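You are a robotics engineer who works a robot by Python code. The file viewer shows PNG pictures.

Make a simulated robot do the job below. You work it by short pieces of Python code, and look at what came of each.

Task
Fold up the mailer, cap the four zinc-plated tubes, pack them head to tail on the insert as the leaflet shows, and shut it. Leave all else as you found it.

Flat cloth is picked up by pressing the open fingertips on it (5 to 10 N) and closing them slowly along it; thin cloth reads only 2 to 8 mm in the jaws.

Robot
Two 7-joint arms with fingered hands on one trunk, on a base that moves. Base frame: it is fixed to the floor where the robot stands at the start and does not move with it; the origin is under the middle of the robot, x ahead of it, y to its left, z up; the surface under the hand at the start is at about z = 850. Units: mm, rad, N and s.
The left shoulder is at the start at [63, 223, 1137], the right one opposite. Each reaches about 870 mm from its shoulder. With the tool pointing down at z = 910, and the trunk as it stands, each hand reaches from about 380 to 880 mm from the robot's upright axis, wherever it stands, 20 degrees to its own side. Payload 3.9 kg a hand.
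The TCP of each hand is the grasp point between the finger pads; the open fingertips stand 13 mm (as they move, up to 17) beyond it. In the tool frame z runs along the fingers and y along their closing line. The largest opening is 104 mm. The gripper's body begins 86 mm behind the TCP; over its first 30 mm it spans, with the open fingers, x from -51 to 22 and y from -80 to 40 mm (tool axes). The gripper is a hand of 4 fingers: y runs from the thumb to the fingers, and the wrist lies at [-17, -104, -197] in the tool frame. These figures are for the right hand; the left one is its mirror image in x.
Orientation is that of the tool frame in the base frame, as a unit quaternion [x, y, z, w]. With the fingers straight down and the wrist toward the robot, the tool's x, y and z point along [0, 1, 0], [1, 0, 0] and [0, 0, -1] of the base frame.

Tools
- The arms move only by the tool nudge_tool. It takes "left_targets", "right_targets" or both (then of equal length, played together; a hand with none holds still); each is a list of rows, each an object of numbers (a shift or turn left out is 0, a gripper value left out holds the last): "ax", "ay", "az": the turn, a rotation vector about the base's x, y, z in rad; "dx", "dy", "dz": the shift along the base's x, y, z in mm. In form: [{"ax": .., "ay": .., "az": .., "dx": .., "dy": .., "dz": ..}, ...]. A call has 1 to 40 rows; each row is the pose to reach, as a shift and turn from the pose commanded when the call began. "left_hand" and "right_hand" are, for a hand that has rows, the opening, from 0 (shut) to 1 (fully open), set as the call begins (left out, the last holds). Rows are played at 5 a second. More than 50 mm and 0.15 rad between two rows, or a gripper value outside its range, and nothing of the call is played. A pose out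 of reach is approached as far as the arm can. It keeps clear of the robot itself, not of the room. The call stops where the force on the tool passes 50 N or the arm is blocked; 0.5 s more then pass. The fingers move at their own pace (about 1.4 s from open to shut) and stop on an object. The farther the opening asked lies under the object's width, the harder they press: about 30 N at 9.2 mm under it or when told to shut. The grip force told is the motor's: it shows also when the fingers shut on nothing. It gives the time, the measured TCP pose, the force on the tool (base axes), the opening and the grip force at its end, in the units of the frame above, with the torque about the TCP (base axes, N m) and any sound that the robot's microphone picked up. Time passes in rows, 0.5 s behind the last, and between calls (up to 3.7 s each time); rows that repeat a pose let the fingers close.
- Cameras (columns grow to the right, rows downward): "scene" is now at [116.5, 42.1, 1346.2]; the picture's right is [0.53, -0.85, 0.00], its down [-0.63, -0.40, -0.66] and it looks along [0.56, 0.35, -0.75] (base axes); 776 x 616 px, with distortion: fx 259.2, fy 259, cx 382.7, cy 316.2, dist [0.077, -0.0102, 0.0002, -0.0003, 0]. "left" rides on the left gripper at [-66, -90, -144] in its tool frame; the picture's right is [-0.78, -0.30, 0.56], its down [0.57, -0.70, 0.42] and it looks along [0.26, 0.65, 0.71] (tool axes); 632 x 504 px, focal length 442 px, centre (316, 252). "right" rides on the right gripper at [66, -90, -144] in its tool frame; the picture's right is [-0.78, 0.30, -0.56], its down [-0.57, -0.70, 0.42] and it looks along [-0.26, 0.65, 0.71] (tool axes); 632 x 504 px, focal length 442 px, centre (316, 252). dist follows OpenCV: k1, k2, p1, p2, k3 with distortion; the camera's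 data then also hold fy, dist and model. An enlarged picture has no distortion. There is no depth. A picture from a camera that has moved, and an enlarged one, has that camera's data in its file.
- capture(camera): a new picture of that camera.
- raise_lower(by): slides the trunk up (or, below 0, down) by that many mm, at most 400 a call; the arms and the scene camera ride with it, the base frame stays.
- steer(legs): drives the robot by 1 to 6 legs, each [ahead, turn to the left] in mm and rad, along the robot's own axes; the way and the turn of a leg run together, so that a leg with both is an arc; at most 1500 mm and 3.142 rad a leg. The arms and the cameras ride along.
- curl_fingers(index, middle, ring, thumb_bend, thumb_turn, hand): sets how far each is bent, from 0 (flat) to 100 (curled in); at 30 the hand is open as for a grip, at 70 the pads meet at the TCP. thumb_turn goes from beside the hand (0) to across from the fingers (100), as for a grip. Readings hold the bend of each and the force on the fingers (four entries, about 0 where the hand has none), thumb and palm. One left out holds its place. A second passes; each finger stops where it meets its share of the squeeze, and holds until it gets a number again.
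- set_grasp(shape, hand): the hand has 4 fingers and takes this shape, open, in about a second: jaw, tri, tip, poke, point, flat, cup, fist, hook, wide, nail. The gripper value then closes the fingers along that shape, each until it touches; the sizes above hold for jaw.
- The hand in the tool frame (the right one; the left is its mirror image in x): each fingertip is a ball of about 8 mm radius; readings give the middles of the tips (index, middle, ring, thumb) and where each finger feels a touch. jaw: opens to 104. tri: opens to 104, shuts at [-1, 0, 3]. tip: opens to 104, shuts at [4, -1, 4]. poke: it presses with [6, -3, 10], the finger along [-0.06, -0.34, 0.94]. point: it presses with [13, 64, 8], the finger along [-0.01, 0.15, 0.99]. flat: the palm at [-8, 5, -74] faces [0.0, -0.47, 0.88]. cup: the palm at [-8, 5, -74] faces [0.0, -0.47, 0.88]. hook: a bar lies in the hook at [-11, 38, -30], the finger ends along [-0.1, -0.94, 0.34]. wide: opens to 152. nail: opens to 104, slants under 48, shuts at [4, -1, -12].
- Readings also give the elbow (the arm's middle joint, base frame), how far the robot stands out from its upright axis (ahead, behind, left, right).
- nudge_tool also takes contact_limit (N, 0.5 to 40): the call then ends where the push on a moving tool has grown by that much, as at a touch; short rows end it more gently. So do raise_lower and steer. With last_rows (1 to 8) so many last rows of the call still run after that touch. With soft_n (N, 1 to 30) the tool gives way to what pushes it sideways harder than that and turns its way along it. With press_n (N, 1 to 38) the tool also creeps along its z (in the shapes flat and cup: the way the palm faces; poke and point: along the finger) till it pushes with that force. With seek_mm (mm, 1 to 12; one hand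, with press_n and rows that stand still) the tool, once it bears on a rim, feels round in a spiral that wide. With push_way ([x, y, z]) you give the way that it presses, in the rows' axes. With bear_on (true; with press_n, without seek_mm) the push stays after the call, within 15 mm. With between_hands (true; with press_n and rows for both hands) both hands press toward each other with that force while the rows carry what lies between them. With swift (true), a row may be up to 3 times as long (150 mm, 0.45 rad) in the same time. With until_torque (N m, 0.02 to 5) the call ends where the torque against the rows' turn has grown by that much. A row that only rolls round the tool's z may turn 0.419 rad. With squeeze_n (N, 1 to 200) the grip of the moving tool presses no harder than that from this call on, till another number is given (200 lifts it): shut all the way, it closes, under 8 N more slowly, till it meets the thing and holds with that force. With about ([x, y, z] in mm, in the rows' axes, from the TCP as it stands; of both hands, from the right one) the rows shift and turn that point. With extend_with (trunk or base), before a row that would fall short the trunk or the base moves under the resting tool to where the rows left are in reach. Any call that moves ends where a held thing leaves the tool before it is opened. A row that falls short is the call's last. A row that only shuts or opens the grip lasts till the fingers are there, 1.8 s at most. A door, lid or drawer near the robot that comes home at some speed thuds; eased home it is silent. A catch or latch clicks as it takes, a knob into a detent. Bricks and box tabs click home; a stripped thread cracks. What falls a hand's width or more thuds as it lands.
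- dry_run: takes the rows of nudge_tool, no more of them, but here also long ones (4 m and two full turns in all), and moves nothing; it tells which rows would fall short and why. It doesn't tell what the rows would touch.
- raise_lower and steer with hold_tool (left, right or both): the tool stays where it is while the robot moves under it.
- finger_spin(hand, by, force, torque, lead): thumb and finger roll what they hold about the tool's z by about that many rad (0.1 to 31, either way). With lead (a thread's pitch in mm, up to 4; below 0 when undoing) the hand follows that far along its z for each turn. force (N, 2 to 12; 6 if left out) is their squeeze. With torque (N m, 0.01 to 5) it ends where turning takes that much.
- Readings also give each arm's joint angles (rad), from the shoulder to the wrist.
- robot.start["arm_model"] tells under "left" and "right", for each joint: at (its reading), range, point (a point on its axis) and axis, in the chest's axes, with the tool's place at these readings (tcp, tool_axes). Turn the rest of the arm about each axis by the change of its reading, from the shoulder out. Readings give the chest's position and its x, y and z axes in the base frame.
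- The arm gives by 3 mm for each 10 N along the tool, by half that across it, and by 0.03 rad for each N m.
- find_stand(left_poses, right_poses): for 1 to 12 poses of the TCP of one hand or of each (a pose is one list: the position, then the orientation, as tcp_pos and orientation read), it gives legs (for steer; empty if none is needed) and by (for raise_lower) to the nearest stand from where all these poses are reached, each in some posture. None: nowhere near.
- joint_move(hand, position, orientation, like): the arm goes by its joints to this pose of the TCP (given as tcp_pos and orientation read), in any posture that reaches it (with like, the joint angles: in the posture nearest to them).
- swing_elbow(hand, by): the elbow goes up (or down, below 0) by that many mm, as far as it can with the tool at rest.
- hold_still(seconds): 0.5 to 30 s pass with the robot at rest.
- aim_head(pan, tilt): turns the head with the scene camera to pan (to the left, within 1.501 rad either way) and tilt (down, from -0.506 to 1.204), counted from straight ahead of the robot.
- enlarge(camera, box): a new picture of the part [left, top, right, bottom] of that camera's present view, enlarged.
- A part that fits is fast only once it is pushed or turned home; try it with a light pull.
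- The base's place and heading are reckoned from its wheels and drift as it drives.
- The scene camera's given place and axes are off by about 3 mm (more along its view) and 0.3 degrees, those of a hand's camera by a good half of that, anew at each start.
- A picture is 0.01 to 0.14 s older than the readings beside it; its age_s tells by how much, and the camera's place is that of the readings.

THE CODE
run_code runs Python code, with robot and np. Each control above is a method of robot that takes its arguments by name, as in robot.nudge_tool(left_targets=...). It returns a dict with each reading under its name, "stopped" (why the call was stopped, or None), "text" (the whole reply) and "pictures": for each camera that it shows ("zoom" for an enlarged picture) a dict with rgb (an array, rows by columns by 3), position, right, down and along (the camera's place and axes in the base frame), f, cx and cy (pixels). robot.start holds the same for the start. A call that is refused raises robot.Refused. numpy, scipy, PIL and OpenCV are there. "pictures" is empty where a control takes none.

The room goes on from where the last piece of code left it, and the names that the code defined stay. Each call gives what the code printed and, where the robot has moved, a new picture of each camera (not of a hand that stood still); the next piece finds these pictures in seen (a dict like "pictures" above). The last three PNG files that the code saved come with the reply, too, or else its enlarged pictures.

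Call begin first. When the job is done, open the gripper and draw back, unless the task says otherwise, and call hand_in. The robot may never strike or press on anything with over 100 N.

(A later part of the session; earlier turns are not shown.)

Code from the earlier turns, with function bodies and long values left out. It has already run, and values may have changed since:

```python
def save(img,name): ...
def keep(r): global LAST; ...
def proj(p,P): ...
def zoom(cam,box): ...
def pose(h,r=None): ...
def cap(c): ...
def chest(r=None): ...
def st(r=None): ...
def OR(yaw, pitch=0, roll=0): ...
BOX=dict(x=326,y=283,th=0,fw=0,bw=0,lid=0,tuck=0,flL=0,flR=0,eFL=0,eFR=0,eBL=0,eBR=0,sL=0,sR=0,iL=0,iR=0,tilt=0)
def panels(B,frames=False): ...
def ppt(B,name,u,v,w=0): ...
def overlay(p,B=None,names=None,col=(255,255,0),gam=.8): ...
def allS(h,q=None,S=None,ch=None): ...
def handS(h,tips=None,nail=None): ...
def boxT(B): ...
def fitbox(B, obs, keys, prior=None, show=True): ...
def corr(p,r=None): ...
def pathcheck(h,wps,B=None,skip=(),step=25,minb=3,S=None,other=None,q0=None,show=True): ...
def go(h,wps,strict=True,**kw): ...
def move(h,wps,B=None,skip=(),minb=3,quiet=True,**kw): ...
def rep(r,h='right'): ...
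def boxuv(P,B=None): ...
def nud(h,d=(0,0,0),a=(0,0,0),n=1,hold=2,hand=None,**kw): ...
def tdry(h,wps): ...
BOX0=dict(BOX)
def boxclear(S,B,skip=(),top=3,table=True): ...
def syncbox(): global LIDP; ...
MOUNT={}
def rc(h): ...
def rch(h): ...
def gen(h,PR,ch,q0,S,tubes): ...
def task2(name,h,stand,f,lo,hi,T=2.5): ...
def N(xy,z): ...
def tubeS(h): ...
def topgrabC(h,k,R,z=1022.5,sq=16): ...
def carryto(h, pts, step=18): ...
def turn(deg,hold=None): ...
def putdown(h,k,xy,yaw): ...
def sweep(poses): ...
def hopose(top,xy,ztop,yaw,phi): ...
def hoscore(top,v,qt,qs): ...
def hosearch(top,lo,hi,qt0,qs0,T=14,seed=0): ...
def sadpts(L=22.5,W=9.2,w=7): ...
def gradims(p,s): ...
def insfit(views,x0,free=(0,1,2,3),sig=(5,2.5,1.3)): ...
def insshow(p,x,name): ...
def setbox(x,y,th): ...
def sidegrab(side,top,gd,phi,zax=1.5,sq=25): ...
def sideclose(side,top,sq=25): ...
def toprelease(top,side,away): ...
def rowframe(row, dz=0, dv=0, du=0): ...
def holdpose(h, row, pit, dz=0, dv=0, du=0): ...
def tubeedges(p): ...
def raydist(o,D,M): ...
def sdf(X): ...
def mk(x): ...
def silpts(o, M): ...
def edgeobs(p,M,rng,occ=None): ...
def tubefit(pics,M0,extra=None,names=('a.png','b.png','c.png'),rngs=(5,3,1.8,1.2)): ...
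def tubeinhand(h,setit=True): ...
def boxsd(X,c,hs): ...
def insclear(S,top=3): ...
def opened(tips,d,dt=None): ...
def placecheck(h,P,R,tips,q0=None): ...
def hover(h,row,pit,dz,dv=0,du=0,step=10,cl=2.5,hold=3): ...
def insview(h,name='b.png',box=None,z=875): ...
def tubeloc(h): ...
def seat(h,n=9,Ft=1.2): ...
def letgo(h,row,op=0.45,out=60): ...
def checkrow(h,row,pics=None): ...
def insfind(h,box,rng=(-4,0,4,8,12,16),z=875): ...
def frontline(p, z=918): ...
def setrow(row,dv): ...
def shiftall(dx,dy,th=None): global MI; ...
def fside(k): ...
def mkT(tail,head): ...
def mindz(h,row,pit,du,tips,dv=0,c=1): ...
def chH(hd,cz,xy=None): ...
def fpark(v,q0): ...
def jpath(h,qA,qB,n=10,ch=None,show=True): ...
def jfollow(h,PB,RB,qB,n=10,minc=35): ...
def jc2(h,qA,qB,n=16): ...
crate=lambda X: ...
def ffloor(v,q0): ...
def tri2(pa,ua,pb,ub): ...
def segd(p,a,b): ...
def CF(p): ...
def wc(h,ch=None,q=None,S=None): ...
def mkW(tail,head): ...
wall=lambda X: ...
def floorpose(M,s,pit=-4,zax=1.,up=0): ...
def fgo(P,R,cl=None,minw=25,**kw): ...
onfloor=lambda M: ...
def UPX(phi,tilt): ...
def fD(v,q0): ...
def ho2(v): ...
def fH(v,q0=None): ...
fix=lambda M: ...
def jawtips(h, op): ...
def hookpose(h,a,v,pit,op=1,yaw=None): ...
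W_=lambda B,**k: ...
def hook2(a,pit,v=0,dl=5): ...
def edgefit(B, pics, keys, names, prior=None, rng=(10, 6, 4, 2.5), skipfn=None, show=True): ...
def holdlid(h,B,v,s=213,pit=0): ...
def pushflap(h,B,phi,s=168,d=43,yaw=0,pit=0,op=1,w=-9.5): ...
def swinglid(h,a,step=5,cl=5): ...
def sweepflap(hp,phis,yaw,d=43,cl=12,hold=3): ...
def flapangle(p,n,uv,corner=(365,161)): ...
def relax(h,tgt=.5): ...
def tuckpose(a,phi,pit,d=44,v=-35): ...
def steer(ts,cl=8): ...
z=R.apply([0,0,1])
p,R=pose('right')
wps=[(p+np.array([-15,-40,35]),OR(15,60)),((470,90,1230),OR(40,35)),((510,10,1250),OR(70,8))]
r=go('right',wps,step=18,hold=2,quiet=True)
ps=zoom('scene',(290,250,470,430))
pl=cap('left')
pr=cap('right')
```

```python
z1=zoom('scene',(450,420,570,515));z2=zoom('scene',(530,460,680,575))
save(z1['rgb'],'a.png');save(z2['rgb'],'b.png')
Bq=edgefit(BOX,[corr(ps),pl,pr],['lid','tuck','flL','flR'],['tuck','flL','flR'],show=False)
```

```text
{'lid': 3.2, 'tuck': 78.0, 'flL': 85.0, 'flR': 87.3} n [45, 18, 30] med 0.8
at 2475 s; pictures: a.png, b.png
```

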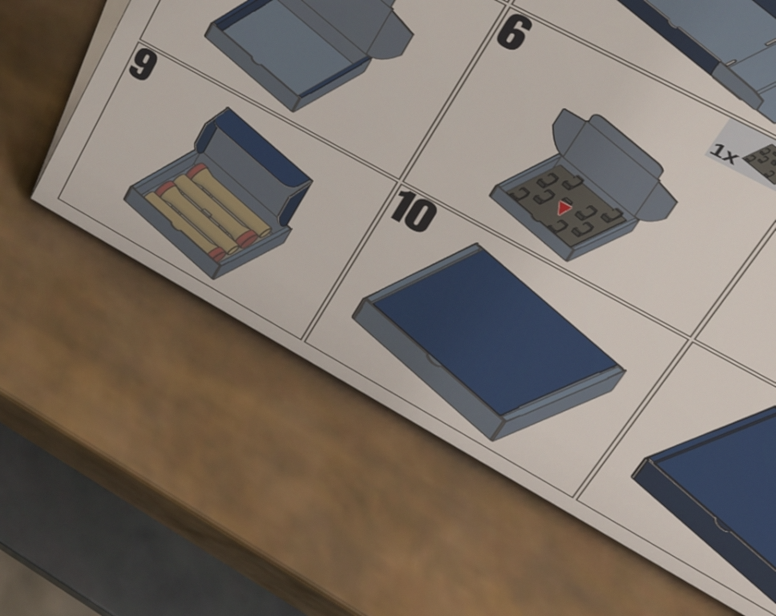

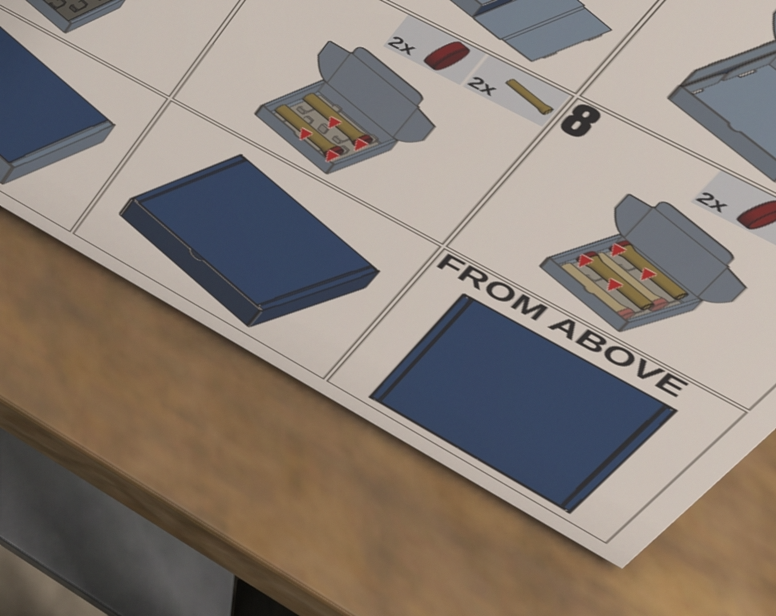

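```python
BOX.update(lid=3.2,tuck=77.5,flL=85,flR=87);BOX0.update(lid=3.2,tuck=77.5,flL=85,flR=87);syncbox()
r=nud('left',hand=.39,squeeze_n=200,hold=6)
print({k:r[k] for k in r if k.startswith('left') and ('bend' in k or 'tips' in k or 'curl' in k or 'shape' in k)})
print([k for k in r if k.startswith('left')])
TIP39=np.array(r['left_fingertips'])
```

```text
None [420.7, 429.9, 1209.2] F [0.5, 0.5, -0.1] op 41.0 0.0 [0.0, 0.0, 0.1, 0.0, 0.0, 0.0] []
{'left_shape': 'jaw', 'left_bend': [54.0, 55.0, 54.0, 54.0, 100.0], 'left_fingertips': [[-8.3, 28.0, 3.9], [11.1, 28.4, 4.2], [31.6, 28.5, 0.7], [0.2, -29.7, 2.6]]}
['left_tcp_pos', 'left_orientation', 'left_ft_force', 'left_mean force', 'left_torque', 'left_opening', 'left_grasp_force', 'left_shape', 'left_bend', 'left_finger forces', 'left_fingertips', 'left_joint angles', 'left_elbow', "left joints allow a turn about the tool's z of"]
at 2477 s; pictures: scene, left
```

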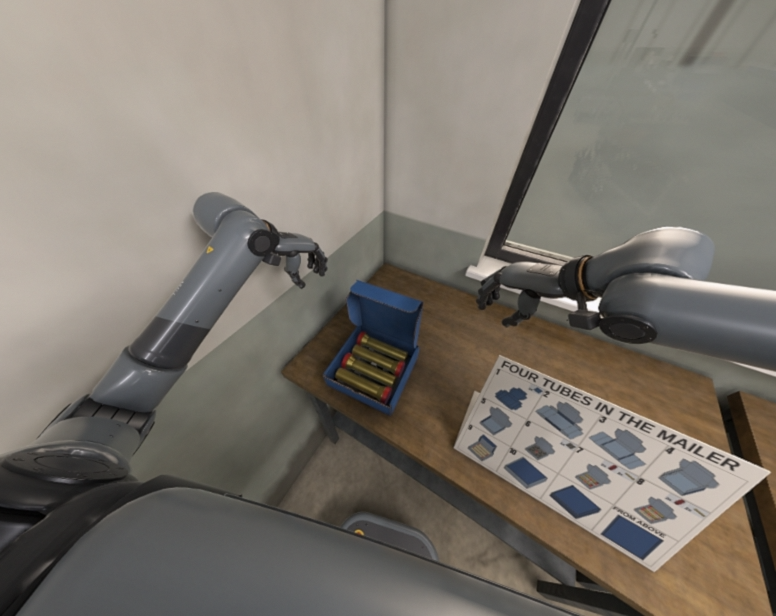

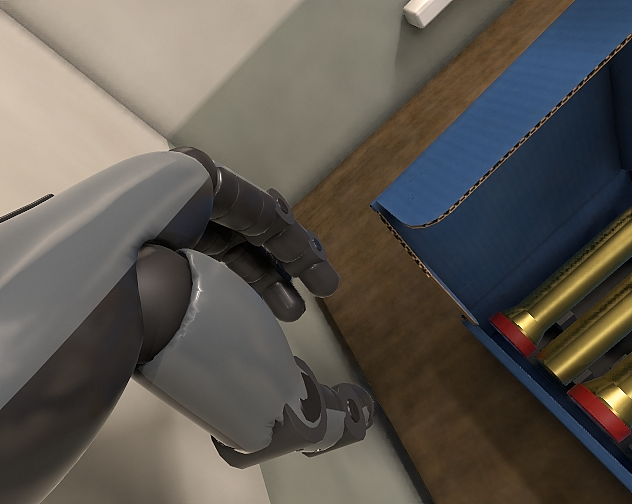

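```python
TH={}
for b in (48,42,36,30,22):
    r=keep(robot.curl_fingers(thumb_bend=b,hand='left'));TH[b]=np.array(r['left_fingertips'][3]);print(b,r['left_bend'],r['left_fingertips'])
TH[54]=TIP39[3]
def lidpose(th,pit,s=25,v=0,off=-9.5,B=None):
    # th: lid angle above horizontal; middle fingertip on the outer face s mm behind the crease
    B=B or BOX;Bq=W_(B,lid=180-B['bw']-th);R=OR(B['th'],pit)
    return ppt(Bq,'lid',392.5-s,v,off)-R.apply([0,28.4,4.2]),R,Bq
def tuckangle(p,R,Bq,T):
    # tuck angle that a thumb tip T (tool frame) would enforce
    X=(np.linalg.inv(panels(Bq,True)['lid'])@np.r_[p+R.apply(T),1])[:3];a=X[0]-392.5;w=X[2]
    d=np.hypot(a,w);return np.degrees(np.arctan2(w,a)+np.arcsin(9.5/d)),np.sqrt(d*d-9.5**2)
for rel in (50,55,59,63,70):
    p,R,Bq=lidpose(30,rel-30)
    print(rel,{b:np.round(tuckangle(p,R,Bq,TH[b])).tolist() for b in sorted(TH)})
```

```text
48 [54.0, 55.0, 54.0, 50.0, 100.0] [[-8.3, 28.0, 3.9], [11.1, 28.4, 4.2], [31.6, 28.5, 0.7], [0.8, -37.3, 3.6]]
42 [54.0, 55.0, 54.0, 44.0, 100.0] [[-8.3, 28.0, 3.9], [11.1, 28.4, 4.2], [31.6, 28.5, 0.7], [2.7, -45.1, 3.5]]
36 [54.0, 55.0, 54.0, 36.0, 100.0] [[-8.3, 28.0, 3.9], [11.1, 28.4, 4.2], [31.6, 28.5, 0.7], [3.4, -52.8, 3.4]]
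30 [54.0, 55.0, 54.0, 35.0, 100.0] [[-8.3, 28.0, 3.9], [11.1, 28.4, 4.2], [31.6, 28.5, 0.7], [3.8, -60.8, 1.2]]
22 [54.0, 55.0, 54.0, 25.0, 100.0] [[-8.3, 28.0, 3.9], [11.1, 28.4, 4.2], [31.6, 28.5, 0.7], [5.5, -66.1, -2.3]]
50 {22: [63.0, 71.0], 30: [67.0, 66.0], 36: [71.0, 58.0], 42: [74.0, 51.0], 48: [79.0, 43.0], 54: [83.0, 35.0]}
55 {22: [69.0, 72.0], 30: [73.0, 67.0], 36: [78.0, 60.0], 42: [81.0, 52.0], 48: [85.0, 45.0], 54: [90.0, 37.0]}
59 {22: [74.0, 74.0], 30: [78.0, 69.0], 36: [82.0, 61.0], 42: [86.0, 54.0], 48: [90.0, 46.0], 54: [95.0, 39.0]}
63 {22: [79.0, 75.0], 30: [83.0, 70.0], 36: [87.0, 63.0], 42: [91.0, 56.0], 48: [95.0, 48.0], 54: [99.0, 41.0]}
70 {22: [87.0, 78.0], 30: [91.0, 73.0], 36: [95.0, 66.0], 42: [98.0, 59.0], 48: [103.0, 51.0], 54: [107.0, 44.0]}
at 2482 s; pictures: scene, left
```

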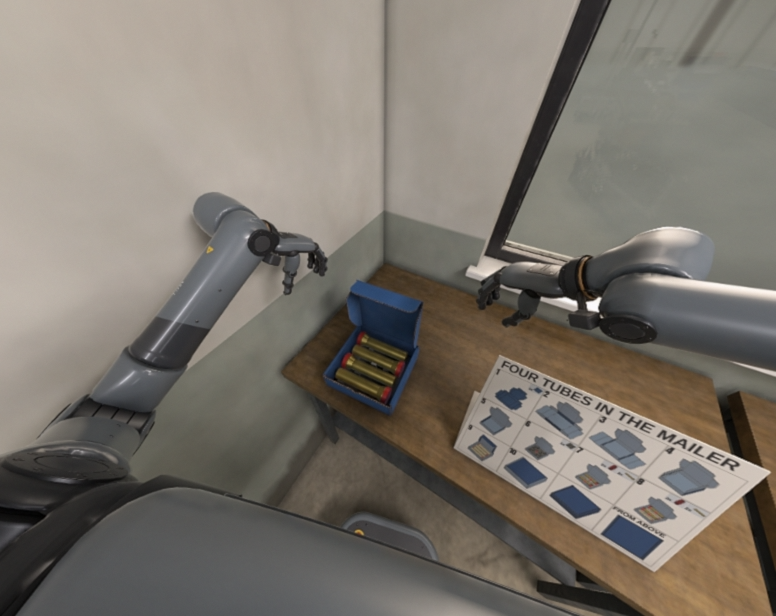

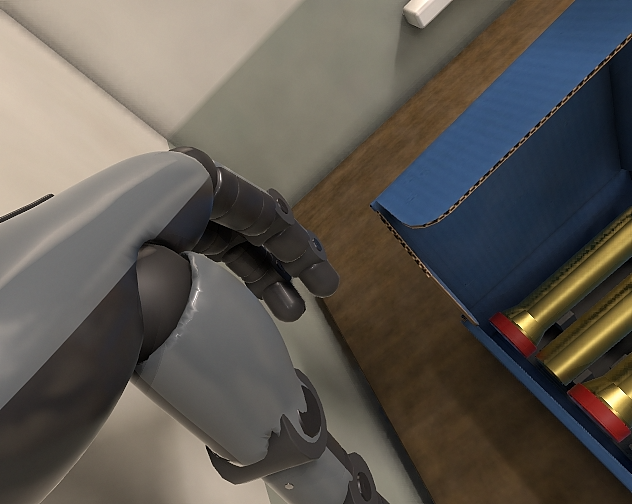

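```python
st()
pA,RA,_=lidpose(92,-26,s=-35)   # above and behind the lid top
pB,RB,_=lidpose(92,-28,s=20)
wps=[((470,350,1215),OR(5,-10)),(pA,RA),(pB,RB)]
c=pathcheck('left',wps);q=c['q'];print(np.round(q,2),pA,pB)
ch=chest();S=handS('left')
for th,rel in [(88,60),(75,60),(60,60),(45,60),(30,60),(20,60),(13,60),(10,45),(6,30),(0,15)]:
    p,R,Bq=lidpose(th,rel-th,s=22)
    c=pathcheck('left',[(p,R)],B=Bq,q0=q,show=False);q=c['q'];A=allS('left',q,S,ch)
    print(th,np.round(p),boxclear(A,Bq,(('index','lid'),('middle','lid'),('ring','lid')),3),c['other'],c['room'],c['marg'],round(c['e'],1),np.round(q,2))
allw=wps+[lidpose(th,rel-th,s=22)[:2] for th,rel in [(88,60),(75,60),(60,60),(45,60),(30,60),(20,60),(13,60),(10,45),(6,30),(0,15)]]
print(tdry('left',allw))
```

```text
base [-15.1, -48.1, 0.332] chest [-14.7, -45.7, 1423.2] out [637.0, 243.0, 505.0, 548.0] elb [-1.6, 408.0, 1236.2] [331.8, -426.5, 1521.1] 
 qL [0.236, 0.799, 0.016, 2.053, 0.932, -1.417, 0.037] 
 qR [1.58, 1.562, -1.658, 2.344, 1.403, -0.487, 0.354]
left box (10, 'thumbT-tuck') other (139, 'cam/middleP') room (73, 'elbow-wall') marg (0.26, 6) e0
[ 0.93  0.43 -0.62  1.25  0.8  -1.66  0.45] [ 555.35567337  284.43232155 1184.23055652] [ 554.02771389  284.26220602 1130.08075775]
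88 [ 541.  283. 1129.] [(11, 'thumbT-tuck'), (59, 'palm-lid'), (63, 'ringT-flL')] (136, 'cam/middleP') (151, 'elbow-wall') (0.33, 6) 0.0 [ 0.88  0.45 -0.61  1.34  0.79 -1.68  0.47]
75 [ 494.  277. 1119.] [(11, 'thumbT-tuck'), (59, 'palm-lid'), (63, 'ringT-flL')] (133, 'cam/indexP') (119, 'elbow-wall') (0.35, 6) 0.0 [ 0.59  0.58 -0.57  1.79  0.63 -1.57  0.58]
60 [ 445.  270. 1095.] [(11, 'thumbT-tuck'), (59, 'palm-lid'), (63, 'ringT-flL')] (148, 'cam/indexP') (109, 'elbow-wall') (0.41, 4) 0.0 [ 0.25  0.68 -0.58  2.1   0.34 -1.31  0.66]
45 [ 404.  265. 1058.] [(11, 'thumbT-tuck'), (59, 'palm-lid'), (63, 'ringT-flL')] (201, 'cam/indexD') (112, 'elbow-wall') (0.33, 4) 0.0 [-0.11  0.7  -0.6   2.18 -0.08 -0.91  0.76]
30 [ 373.  261. 1013.] [(11, 'thumbT-tuck'), (59, 'palm-lid'), (60, 'thumbT-fw')] (255, 'indexK/indexT') (151, 'elbow-wall') (0.37, 4) 0.1 [-0.44  0.45 -0.48  1.99 -0.63 -0.34  0.9 ]
20 [360. 259. 978.] [(11, 'thumbT-tuck'), (30, 'thumbT-fw'), (59, 'palm-lid')] (298, 'indexK/indexT') (154, 'palm-table') (0.39, 2) 0.1 [-0.6  -0.01 -0.23  1.77 -0.93  0.2   0.8 ]
13 [354. 259. 953.] [(11, 'thumbT-tuck'), (25, 'thumbT-fw'), (49, 'thumbT-TABLE')] (327, 'indexK/indexT') (120, 'palm-table') (0.21, 2) 0.1 [-0.59 -0.19 -0.09  1.61 -0.86  0.49  0.58]
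10 [348. 258. 949.] [(14, 'ringT-tuck'), (40, 'thumbT-fw'), (55, 'thumbT-TABLE')] (334, 'indexK/indexT') (124, 'palm-table') (0.26, 2) 0.1 [-0.59  0.03 -0.24  1.73 -0.98  0.15  0.88]
6 [344. 257. 940.] [(14, 'indexT-tuck'), (33, 'indexT-fw'), (58, 'thumbT-TABLE')] (332, 'indexK/indexT') (133, 'palm-table') (0.62, 1) 0.2 [-0.44  0.5  -0.53  1.82 -0.83 -0.29  1.17]
0 [341. 257. 925.] [(15, 'indexT-tuck'), (20, 'indexT-fw'), (53, 'thumbT-TABLE')] (335, 'indexK/indexT') (126, 'palm-table') (0.64, 4) 0.1 [-0.28  0.69 -0.7   1.87 -0.53 -0.52  1.11]
every row is in reach
left fingertips at the last pose, as now bent (base frame): [[370.0, 251.0, 929.0], [368.0, 271.0, 929.0], [365.0, 292.0, 932.0], [277.0, 253.0, 910.0]]
at 2482 s; pictures: scene
```

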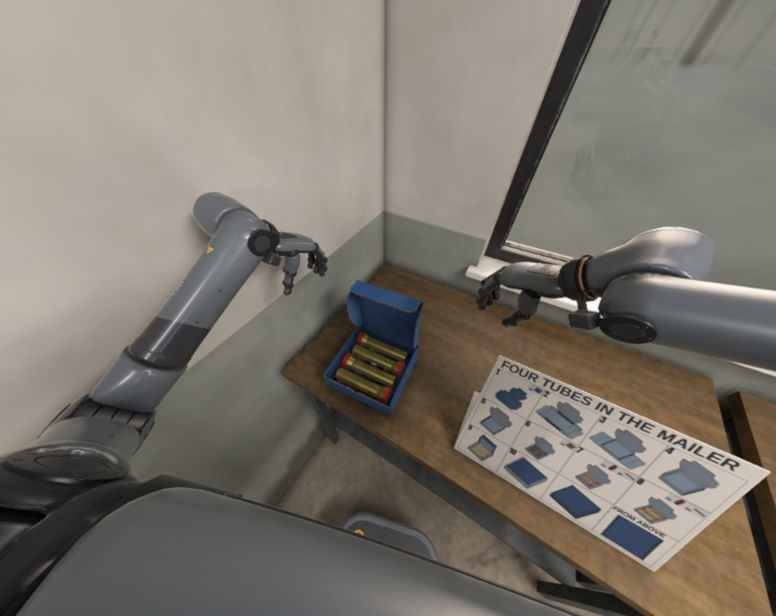

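```python
r=move('left',[wps[0]],step=15,hold=1);rep(r,'left');rc('left')
r=move('left',[wps[1]],step=15,hold=2);rep(r,'left');rc('left')
pr=cap('right');save(overlay(pr,names=('lid','tuck','flL','flR','bw','fw','tL','tR')),'c.png')
```

```text
left box (54, 'indexT-tuck') other (234, 'cam/indexK') room (73, 'elbow-wall') marg (0.33, 6) e0
None [470.8, 348.4, 1214.6] F [0.3, 0.8, 0.7] op 80.0 0.1 [0.0, 0.0, 0.1, 0.1, 0.1, 0.0] []
   clear left (87, 'elbow-wall') [(55, 'middleT-tuck'), (76, 'middleT-lid'), (84, 'middleT-flL')] elb [  96.  398. 1258.] q [ 0.57  0.71 -0.32  1.93  0.77 -1.68  0.43]
left box (35, 'middleT-lid') other (149, 'cam/middleP') room (95, 'elbow-wall') marg (0.26, 6) e0
None [555.1, 287.5, 1185.2] F [0.6, 1.1, -0.6] op 80.0 0.0 [0.0, 0.0, 0.1, 0.0, 0.0, 0.0] []
   clear left (151, 'elbow-wall') [(35, 'middleT-lid'), (35, 'middleT-tuck'), (78, 'ringT-flL')] elb [ 211.  337. 1304.] q [ 0.97  0.45 -0.56  1.33  0.8  -1.74  0.46]
at 2486 s; pictures: scene, left, c.png
```

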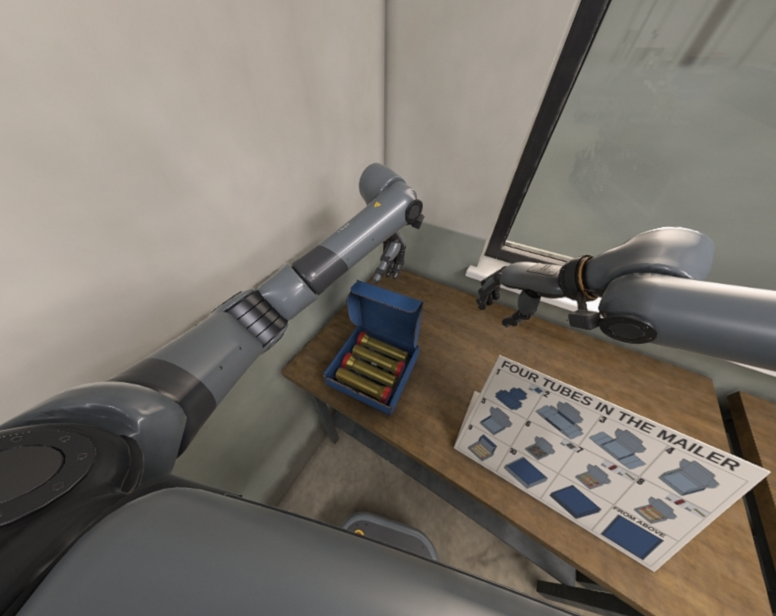

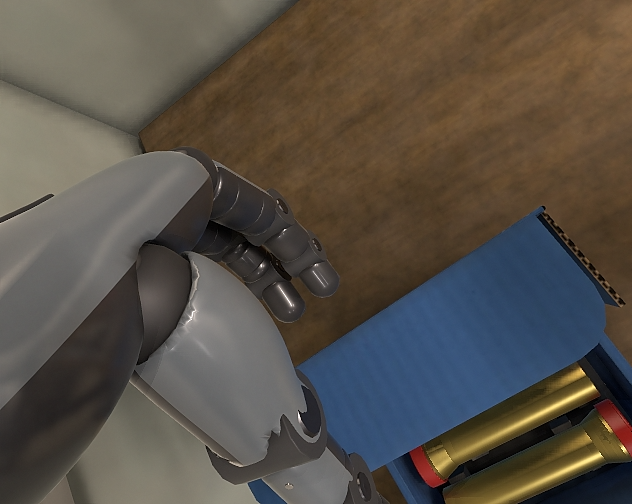

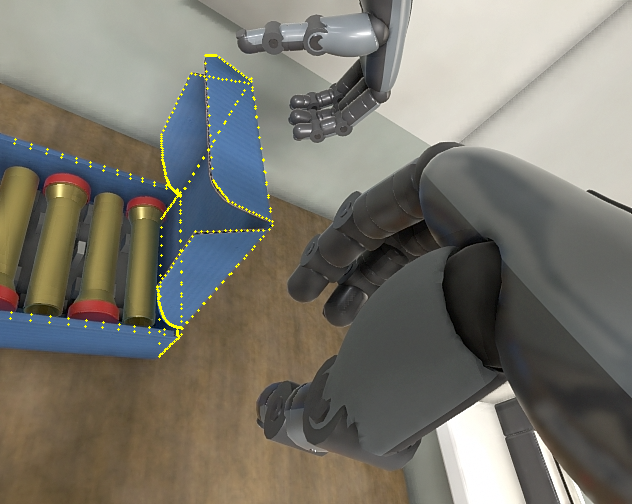

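```python
def camat(h,p,R):
    T=np.eye(4);T[:3,:3]=R.as_matrix();T[:3,3]=p;C=T@MOUNT[h]
    return dict(pr,position=C[:3,3],right=C[:3,0],down=C[:3,1],along=C[:3,2])
p,R=pose('right');print(np.round(camat('right',p,R)['position']),np.round(pr['position']),np.round(camat('right',p,R)['along'],2),np.round(pr['along'],2))
M=boxT(BOX);bp=lambda u,v,w:(M@np.array([u,v,w,1.]))[:3]
pts=np.array([bp(-110,-110,67),bp(-110,110,67),bp(-110,-110,0),bp(110,-110,67),bp(110,110,67),bp(-95,-100,130),bp(-95,100,130),bp(-40,0,230)])
for P,o in [((400,0,1200),(70,8)),((380,20,1120),(70,15)),((390,10,1100),(70,25)),((400,20,1080),(65,25)),((420,30,1100),(65,20))]:
    C=camat('right',np.array(P,float),OR(*o));print(P,o,'cam',np.round(boxuv(C['position'])),np.round(proj(C,pts)).tolist())
    pathcheck('right',[((P[0],P[1],1230),OR(*o)),(P,OR(*o))])
```

```text
[ 410.  -69. 1382.] [ 409.  -69. 1380.] [ 0.5   0.6  -0.62] [ 0.51  0.6  -0.62]
(400, 0, 1200) (70, 8) cam [-193. -329.  479.] [[91.0, 305.0], [111.0, 144.0], [73.0, 333.0], [283.0, 331.0], [265.0, 196.0], [130.0, 266.0], [141.0, 117.0], [231.0, 136.0]]
right box (117, 'ringT-LEAF') other (156, 'middleP/cam') room (169, 'palm-leaf') marg (0.0, 3) e25
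(380, 20, 1120) (70, 15) cam [-218. -320.  384.] [[116.0, 318.0], [124.0, 148.0], [87.0, 357.0], [320.0, 349.0], [283.0, 209.0], [167.0, 268.0], [162.0, 116.0], [276.0, 124.0]]
right box (107, 'ringT-LEAF') other (152, 'middleP/cam') room (132, 'palm-leaf') marg (0.0, 3) e12
(390, 10, 1100) (70, 25) cam [-217. -348.  341.] [[83.0, 333.0], [88.0, 172.0], [47.0, 384.0], [298.0, 370.0], [251.0, 237.0], [142.0, 273.0], [130.0, 137.0], [250.0, 134.0]]
right box (87, 'ringT-LEAF') other (156, 'middleP/cam') room (113, 'palm-leaf') marg (0.0, 4) e0
(400, 20, 1080) (65, 25) cam [-214. -328.  321.] [[60.0, 322.0], [53.0, 146.0], [23.0, 378.0], [291.0, 350.0], [233.0, 213.0], [123.0, 254.0], [98.0, 106.0], [233.0, 99.0]]
right box (77, 'ringT-LEAF') other (154, 'middleP/cam') room (98, 'palm-leaf') marg (0.0, 4) e0
(420, 30, 1100) (65, 20) cam [-188. -313.  353.] [[32.0, 324.0], [40.0, 134.0], [2.0, 375.0], [279.0, 345.0], [230.0, 200.0], [91.0, 259.0], [81.0, 95.0], [213.0, 92.0]]
right box (79, 'ringT-LEAF') other (151, 'middleP/cam') room (91, 'palm-leaf') marg (0.0, 4) e0
at 2486 s; pictures: none, as the robot has not moved
```

```python
for P,o in [((450,40,1100),(85,20)),((460,50,1090),(90,25)),((470,60,1100),(95,20)),((460,60,1070),(85,25)),((450,40,1100),(80,25))]:
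    C=camat('right',np.array(P,float),OR(*o));print(P,o,'cam',np.round(boxuv(C['position'])),np.round(proj(C,pts)).tolist())
    w=[((P[0],P[1],1200),OR(*o)),(P,OR(*o))];c=pathcheck('right',w);print('  ',np.round(c['q'],2),tdry('right',w)[:60])
```

```text
(450, 40, 1100) (85, 20) cam [-123. -346.  353.] [[56.0, 310.0], [131.0, 165.0], [25.0, 359.0], [299.0, 402.0], [291.0, 254.0], [117.0, 254.0], [169.0, 134.0], [267.0, 130.0]]
right box (60, 'thumbD-LEAF') other (149, 'middleP/cam') room (58, 'palm-leaf') marg (0.11, 4) e0
   [ 0.93  1.35 -1.52  2.22  0.85 -0.09  0.28] every row is in reach
right fingertips at the last pose, as 
(460, 50, 1090) (90, 25) cam [-102. -353.  331.] [[41.0, 322.0], [133.0, 191.0], [5.0, 379.0], [296.0, 436.0], [291.0, 287.0], [109.0, 263.0], [172.0, 159.0], [269.0, 148.0]]
right box (50, 'palm-LEAF') other (146, 'middleP/cam') room (39, 'palm-leaf') marg (0.16, 4) e0
   [ 0.95  1.29 -1.37  2.11  2.15 -0.19 -0.96] every row is in reach
right fingertips at the last pose, as 
(470, 60, 1100) (95, 20) cam [ -79. -343.  353.] [[51.0, 309.0], [160.0, 184.0], [20.0, 359.0], [295.0, 440.0], [312.0, 286.0], [113.0, 257.0], [197.0, 154.0], [283.0, 148.0]]
right box (53, 'thumbP-LEAF') other (137, 'ringP/cam') room (51, 'palm-leaf') marg (0.18, 4) e0
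   [ 1.12  1.24 -1.47  2.05  2.15 -0.3  -0.91] every row is in reach
right fingertips at the last pose, as 
(460, 60, 1070) (85, 25) cam [-112. -336.  311.] [[25.0, 315.0], [111.0, 169.0], [-13.0, 377.0], [300.0, 418.0], [282.0, 265.0], [98.0, 248.0], [153.0, 133.0], [263.0, 118.0]]
right box (37, 'palm-LEAF') other (143, 'middleP/cam') room (33, 'palm-leaf') marg (0.15, 4) e0
   [ 0.79  1.23 -1.44  2.09  0.84 -0.01  0.2 ] every row is in reach
right fingertips at the last pose, as 
(450, 40, 1100) (80, 25) cam [-135. -346.  341.] [[18.0, 333.0], [85.0, 177.0], [-17.0, 389.0], [278.0, 408.0], [256.0, 261.0], [84.0, 270.0], [125.0, 143.0], [233.0, 135.0]]
right box (61, 'thumbD-LEAF') other (150, 'middleP/cam') room (57, 'palm-leaf') marg (0.1, 4) e0
   [ 0.6   1.32 -1.27  2.18  0.37 -0.06  0.64] every row is in reach
right fingertips at the last pose, as
at 2486 s; pictures: scene
```

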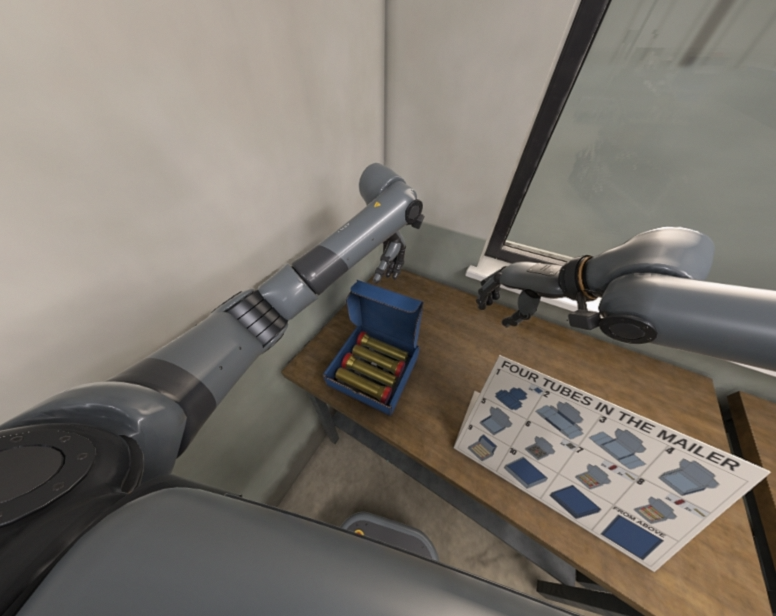

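```python
r=move('right',[((455,45,1220),OR(86,17))],step=15,hold=1);rep(r);rc('right')
r=move('right',[((445,50,1120),OR(86,17))],step=12,hold=2,contact_limit=5);rep(r);rc('right');rc('left')
pr=cap('right');save(overlay(pr,names=('lid','tuck','flL','flR','bw','fw','tL','tR')),'c.png')
```

```text
right box (117, 'thumbT-LEAF') other (143, 'ringP/cam') room (166, 'palm-leaf') marg (0.12, 4) e0
None [456.3, 44.9, 1217.1] F [0.1, 0.1, -0.6] op 34.2 0.1 [0.0, 0.0, 0.0, 0.0, 0.0, 0.0] []
   clear right (161, 'palm-leaf') [(115, 'thumbT-LEAF'), (134, 'ringT-tuck'), (151, 'ringT-flR')] elb [ 345. -422. 1507.] q [ 1.48  1.52 -1.67  2.39  1.57 -0.24 -0.05]
right box (77, 'thumbD-LEAF') other (157, 'ringP/cam') room (81, 'palm-leaf') marg (0.14, 4) e0
None [445.8, 49.3, 1120.3] F [0.1, -0.3, -0.3] op 34.2 0.1 [0.0, 0.1, 0.0, 0.0, 0.0, 0.0] []
   clear right (80, 'palm-leaf') [(75, 'thumbD-LEAF'), (94, 'ringD-flR'), (99, 'ringD-tuck')] elb [ 358. -414. 1428.] q [ 1.08  1.36 -1.59  2.27  0.93 -0.17  0.29]
   clear left (152, 'elbow-wall') [(34, 'middleT-lid'), (34, 'middleT-tuck'), (78, 'ringT-flL')] elb [ 211.  336. 1303.] q [ 0.97  0.45 -0.56  1.33  0.8  -1.74  0.46]
at 2492 s; pictures: scene, right, c.png
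```

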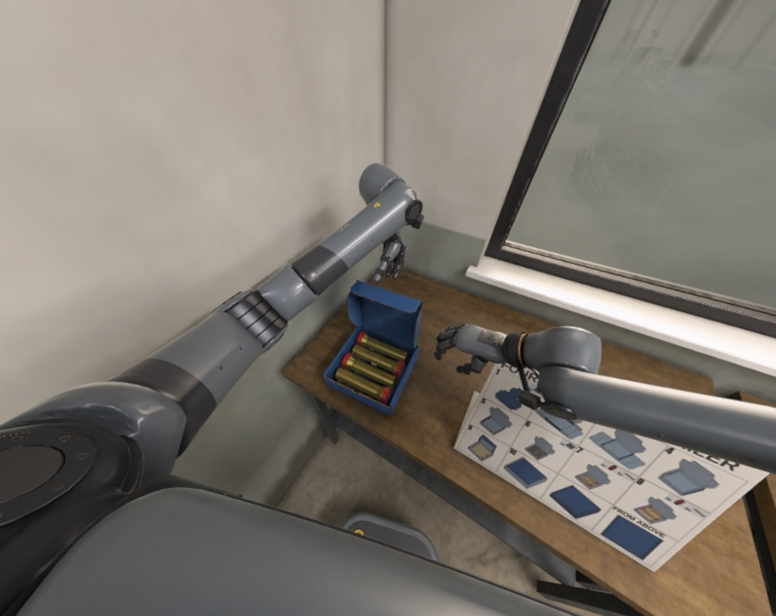

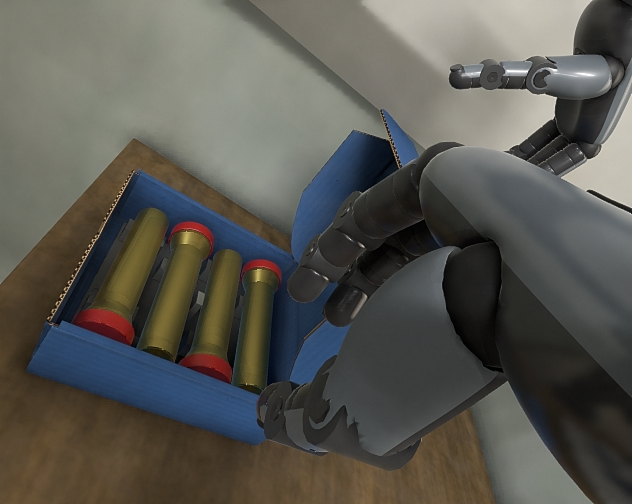

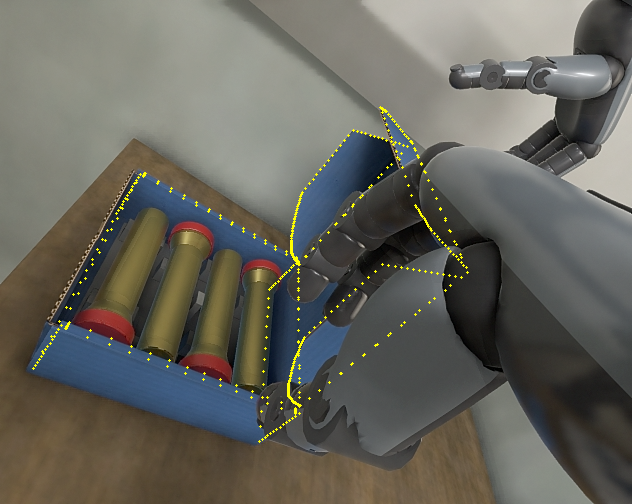

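```python
zr=zoom('right',(0,140,330,420));save(zr['rgb'],'a.png')
save(overlay(zr,names=('bw','fw','tL','tR','sR')),'b.png')
zs=zoom('scene',(310,320,430,425));save(overlay(corr(zs),names=('bw','fw','tL','tR','sR')),'c.png')
```

```text
at 2492 s; pictures: a.png, b.png, c.png
```

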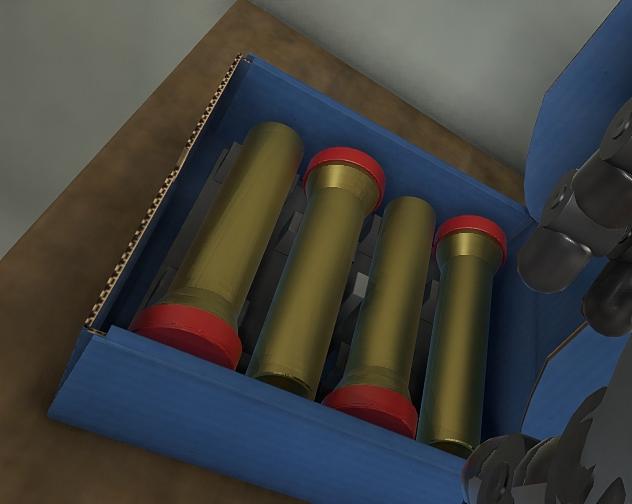

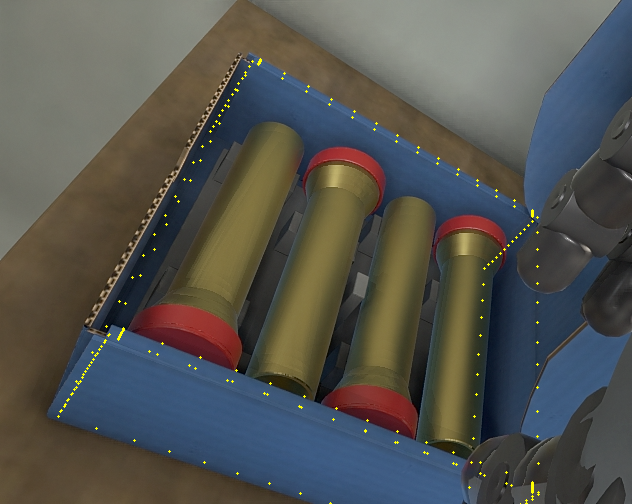

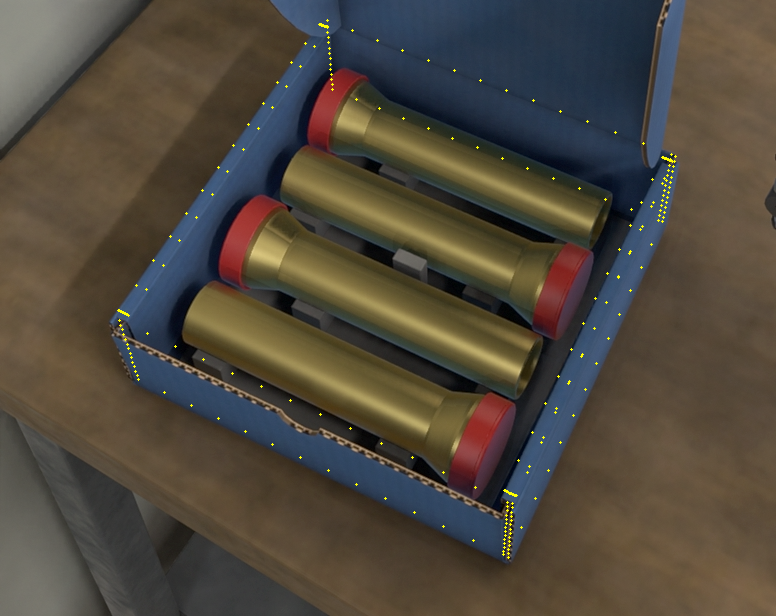

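```python
zc=corr(zs)
obs=[(zr,'fw',(-177,-110),(86,326)),(zr,'fw',(-177,110),(240,54)),(zr,'tR',(-106,-187.5,-1.5),(112,325)),(zr,'tL',(-106,184.5,-1.5),(251,54)),(zr,'sR',(-110,-112.5,-1.5),(48,416))]
B1=fitbox(BOX,obs,['x','y','th','fw'])
obs=[(zc,'fw',(-177,-110),(503,516)),(zc,'fw',(-177,110),(112,332)),(zc,'tR',(-106,-184.5,-1.5),(510,493)),(zc,'tL',(-106,184.5,-1.5),(123,312)),(zc,'tR',(106,-184.5,-1.5),(669,159)),(zc,'tL',(106,184.5,-1.5),(324,25))]
B2=fitbox(BOX,obs,['x','y','th','fw'])
r=move('left',[(pB,RB)],step=8,hold=3,contact_limit=3);rep(r,'left');print(r['left_mean force']);rc('left')
```

```text
{'x': 445.9, 'y': 270.2, 'th': 7.5, 'fw': 86.7} res [ 0.7  0.4 -1.2 -0.3  0.8 -1.2  0.6  1.4 -1.4  0.2]
{'x': 450.0, 'y': 270.1, 'th': 7.3, 'fw': 84.6} res [-0.2  0.   0.1 -0.1  0.2  0.1  0.1  0.  -0.1 -0.  -0.1 -0.1]
left box (10, 'thumbT-tuck') other (169, 'cam/ringK') room (154, 'elbow-wall') marg (0.29, 6) e0
None [552.9, 283.6, 1130.1] F [0.1, 0.4, 0.3] op 80.0 0.0 [0.0, 0.0, 0.0, 0.0, 0.0, 0.1] []
[0.08, -0.24, -0.24]
   clear left (161, 'elbow-wall') [(11, 'thumbT-tuck'), (15, 'indexT-lid'), (67, 'ringT-flL')] elb [ 206.  332. 1288.] q [ 0.92  0.42 -0.6   1.25  0.78 -1.66  0.45]
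at 2495 s; pictures: scene, left
```

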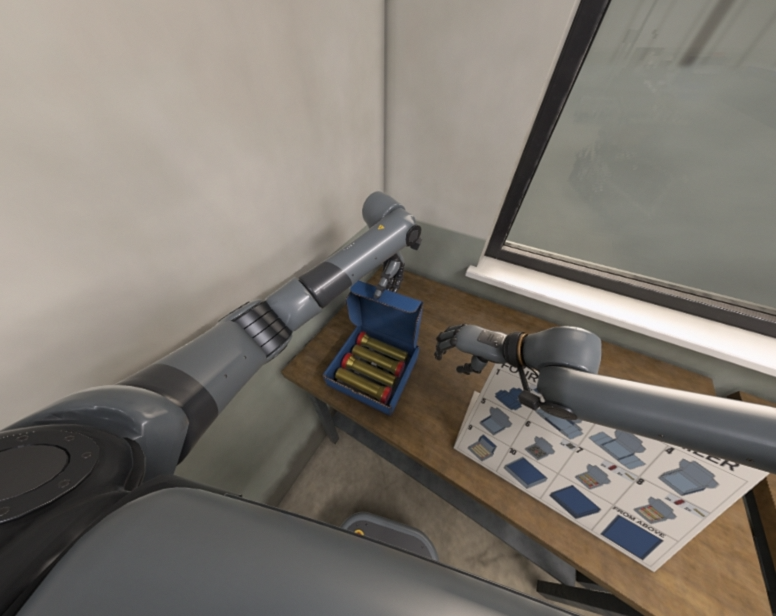

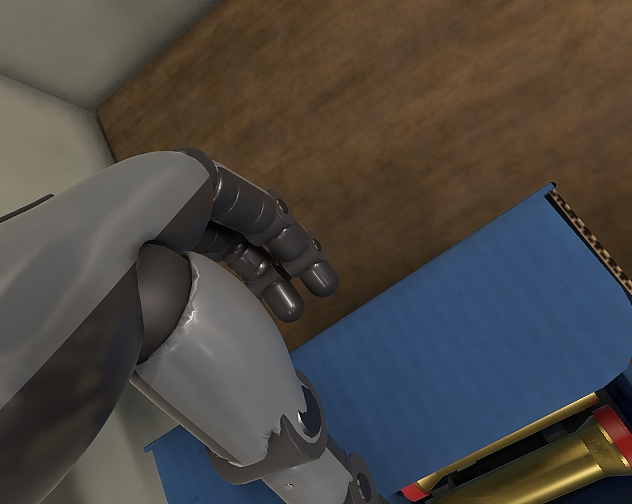

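```python
BOX.update(fw=85.5);BOX0.update(fw=85.5);setbox(449,270.3,7.3)
def setlid(th,**k):
    BOX.update(lid=180-BOX['bw']-th,**k);BOX0.update(lid=180-BOX['bw']-th,**k);syncbox()
def arc(ths,rel=60,s=22,cl=3,step=6):
    w=[lidpose(t,(rel(t) if callable(rel) else rel)-t,s=s)[:2] for t in ths]
    r=go('left',w,step=step,hold=4,quiet=True,contact_limit=cl);rep(r,'left');print('mean',r.get('left_mean force'),r.get('left_touch'))
    if not r['stopped']:setlid(ths[-1])
    rc('left');return r
def views(names=('lid','tuck','flL','flR','fw'),sb=(300,290,440,425),rb=(0,90,400,450)):
    global zs,zr,pl
    zs=zoom('scene',sb);zr=zoom('right',rb)
    save(zs['rgb'],'a.png');save(zr['rgb'],'b.png');save(overlay(zr,names=names),'c.png')
r=arc([88,84,80,76,72,68,65,62])
views()
```

```text
None [450.2, 269.8, 1100.2] F [0.5, 0.1, -0.3] op 80.5 0.8 [0.2, 0.5, 0.0, 0.0, 0.0, 0.0] []
mean [0.92, -0.1, 0.13] [None, [10.7, 22.2, 6.9], None, None]
   clear left (112, 'elbow-wall') [(2, 'indexT-lid'), (12, 'thumbT-tuck'), (62, 'ringT-flL')] elb [  32.  374. 1203.] q [ 0.3   0.66 -0.57  2.08  0.38 -1.37  0.64]
at 2500 s; pictures: scene, left, a.png, b.png, c.png
```

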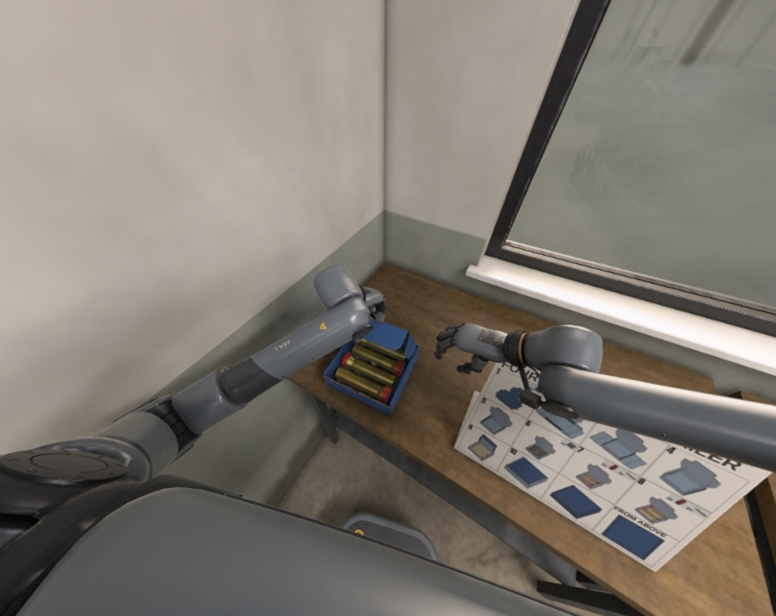

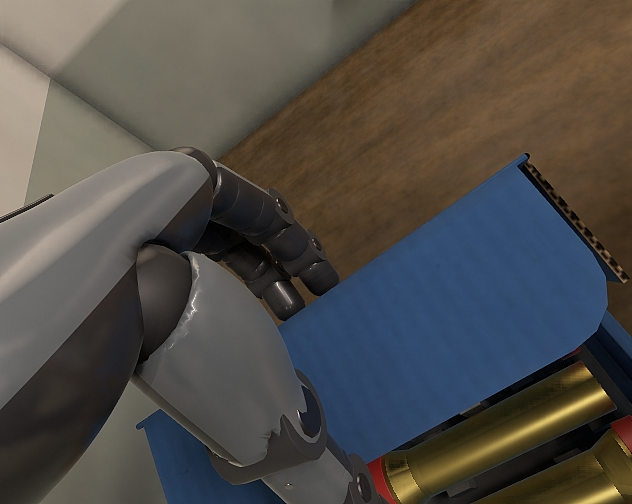

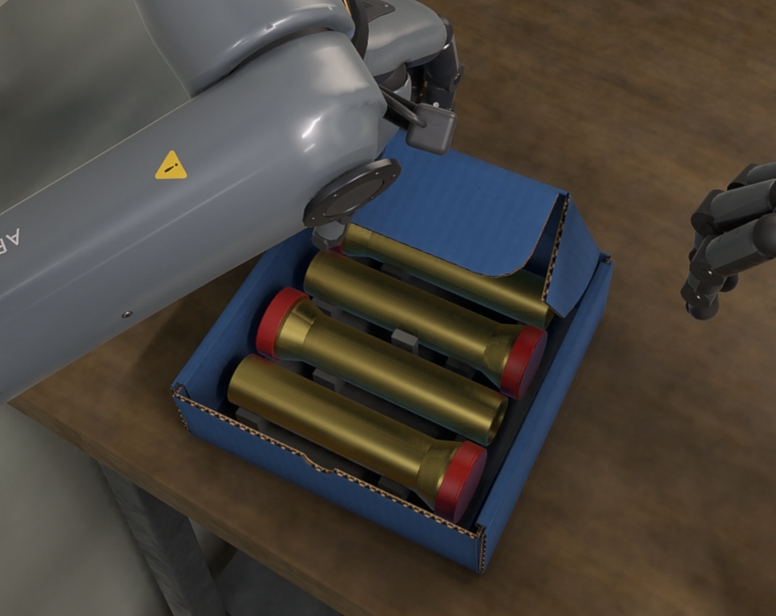

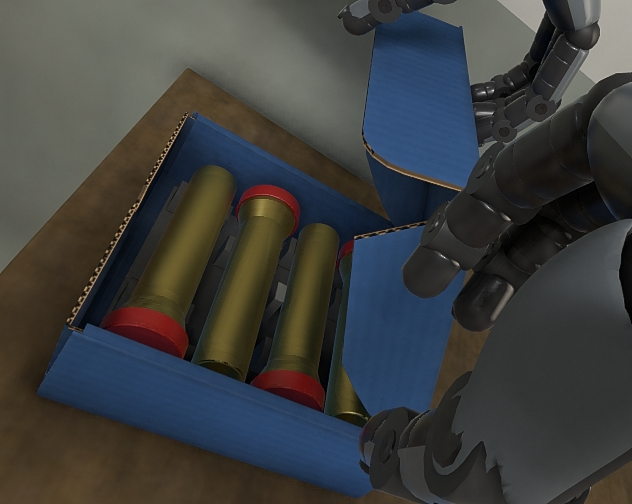

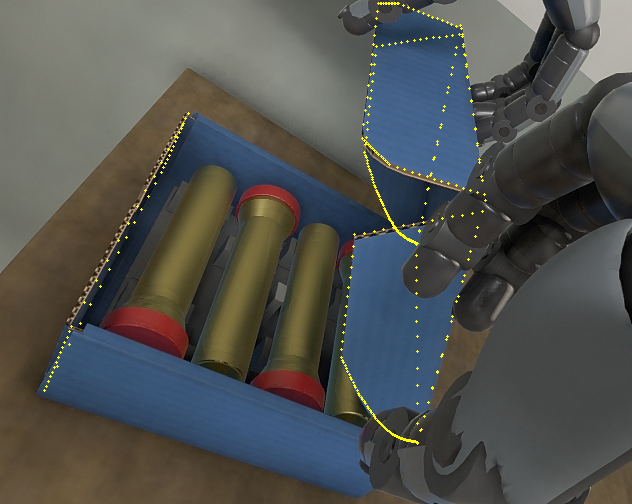

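```python
r=arc([58,54,50,46,42])
views()
```

```text
None [394.8, 263.1, 1049.0] F [0.1, 0.0, 0.9] op 80.6 0.7 [0.2, 0.6, 0.0, 0.1, 0.0, 0.0] []
mean [0.5, 0.18, 0.74] [None, [10.9, 23.5, 6.8], None, None]
   clear left (149, 'elbow-wall') [(2, 'indexT-lid'), (10, 'thumbT-tuck'), (62, 'ringT-flL')] elb [-102.  334. 1180.] q [-0.18  0.66 -0.58  2.17 -0.18 -0.82  0.76]
at 2504 s; pictures: scene, left, a.png, b.png, c.png
```

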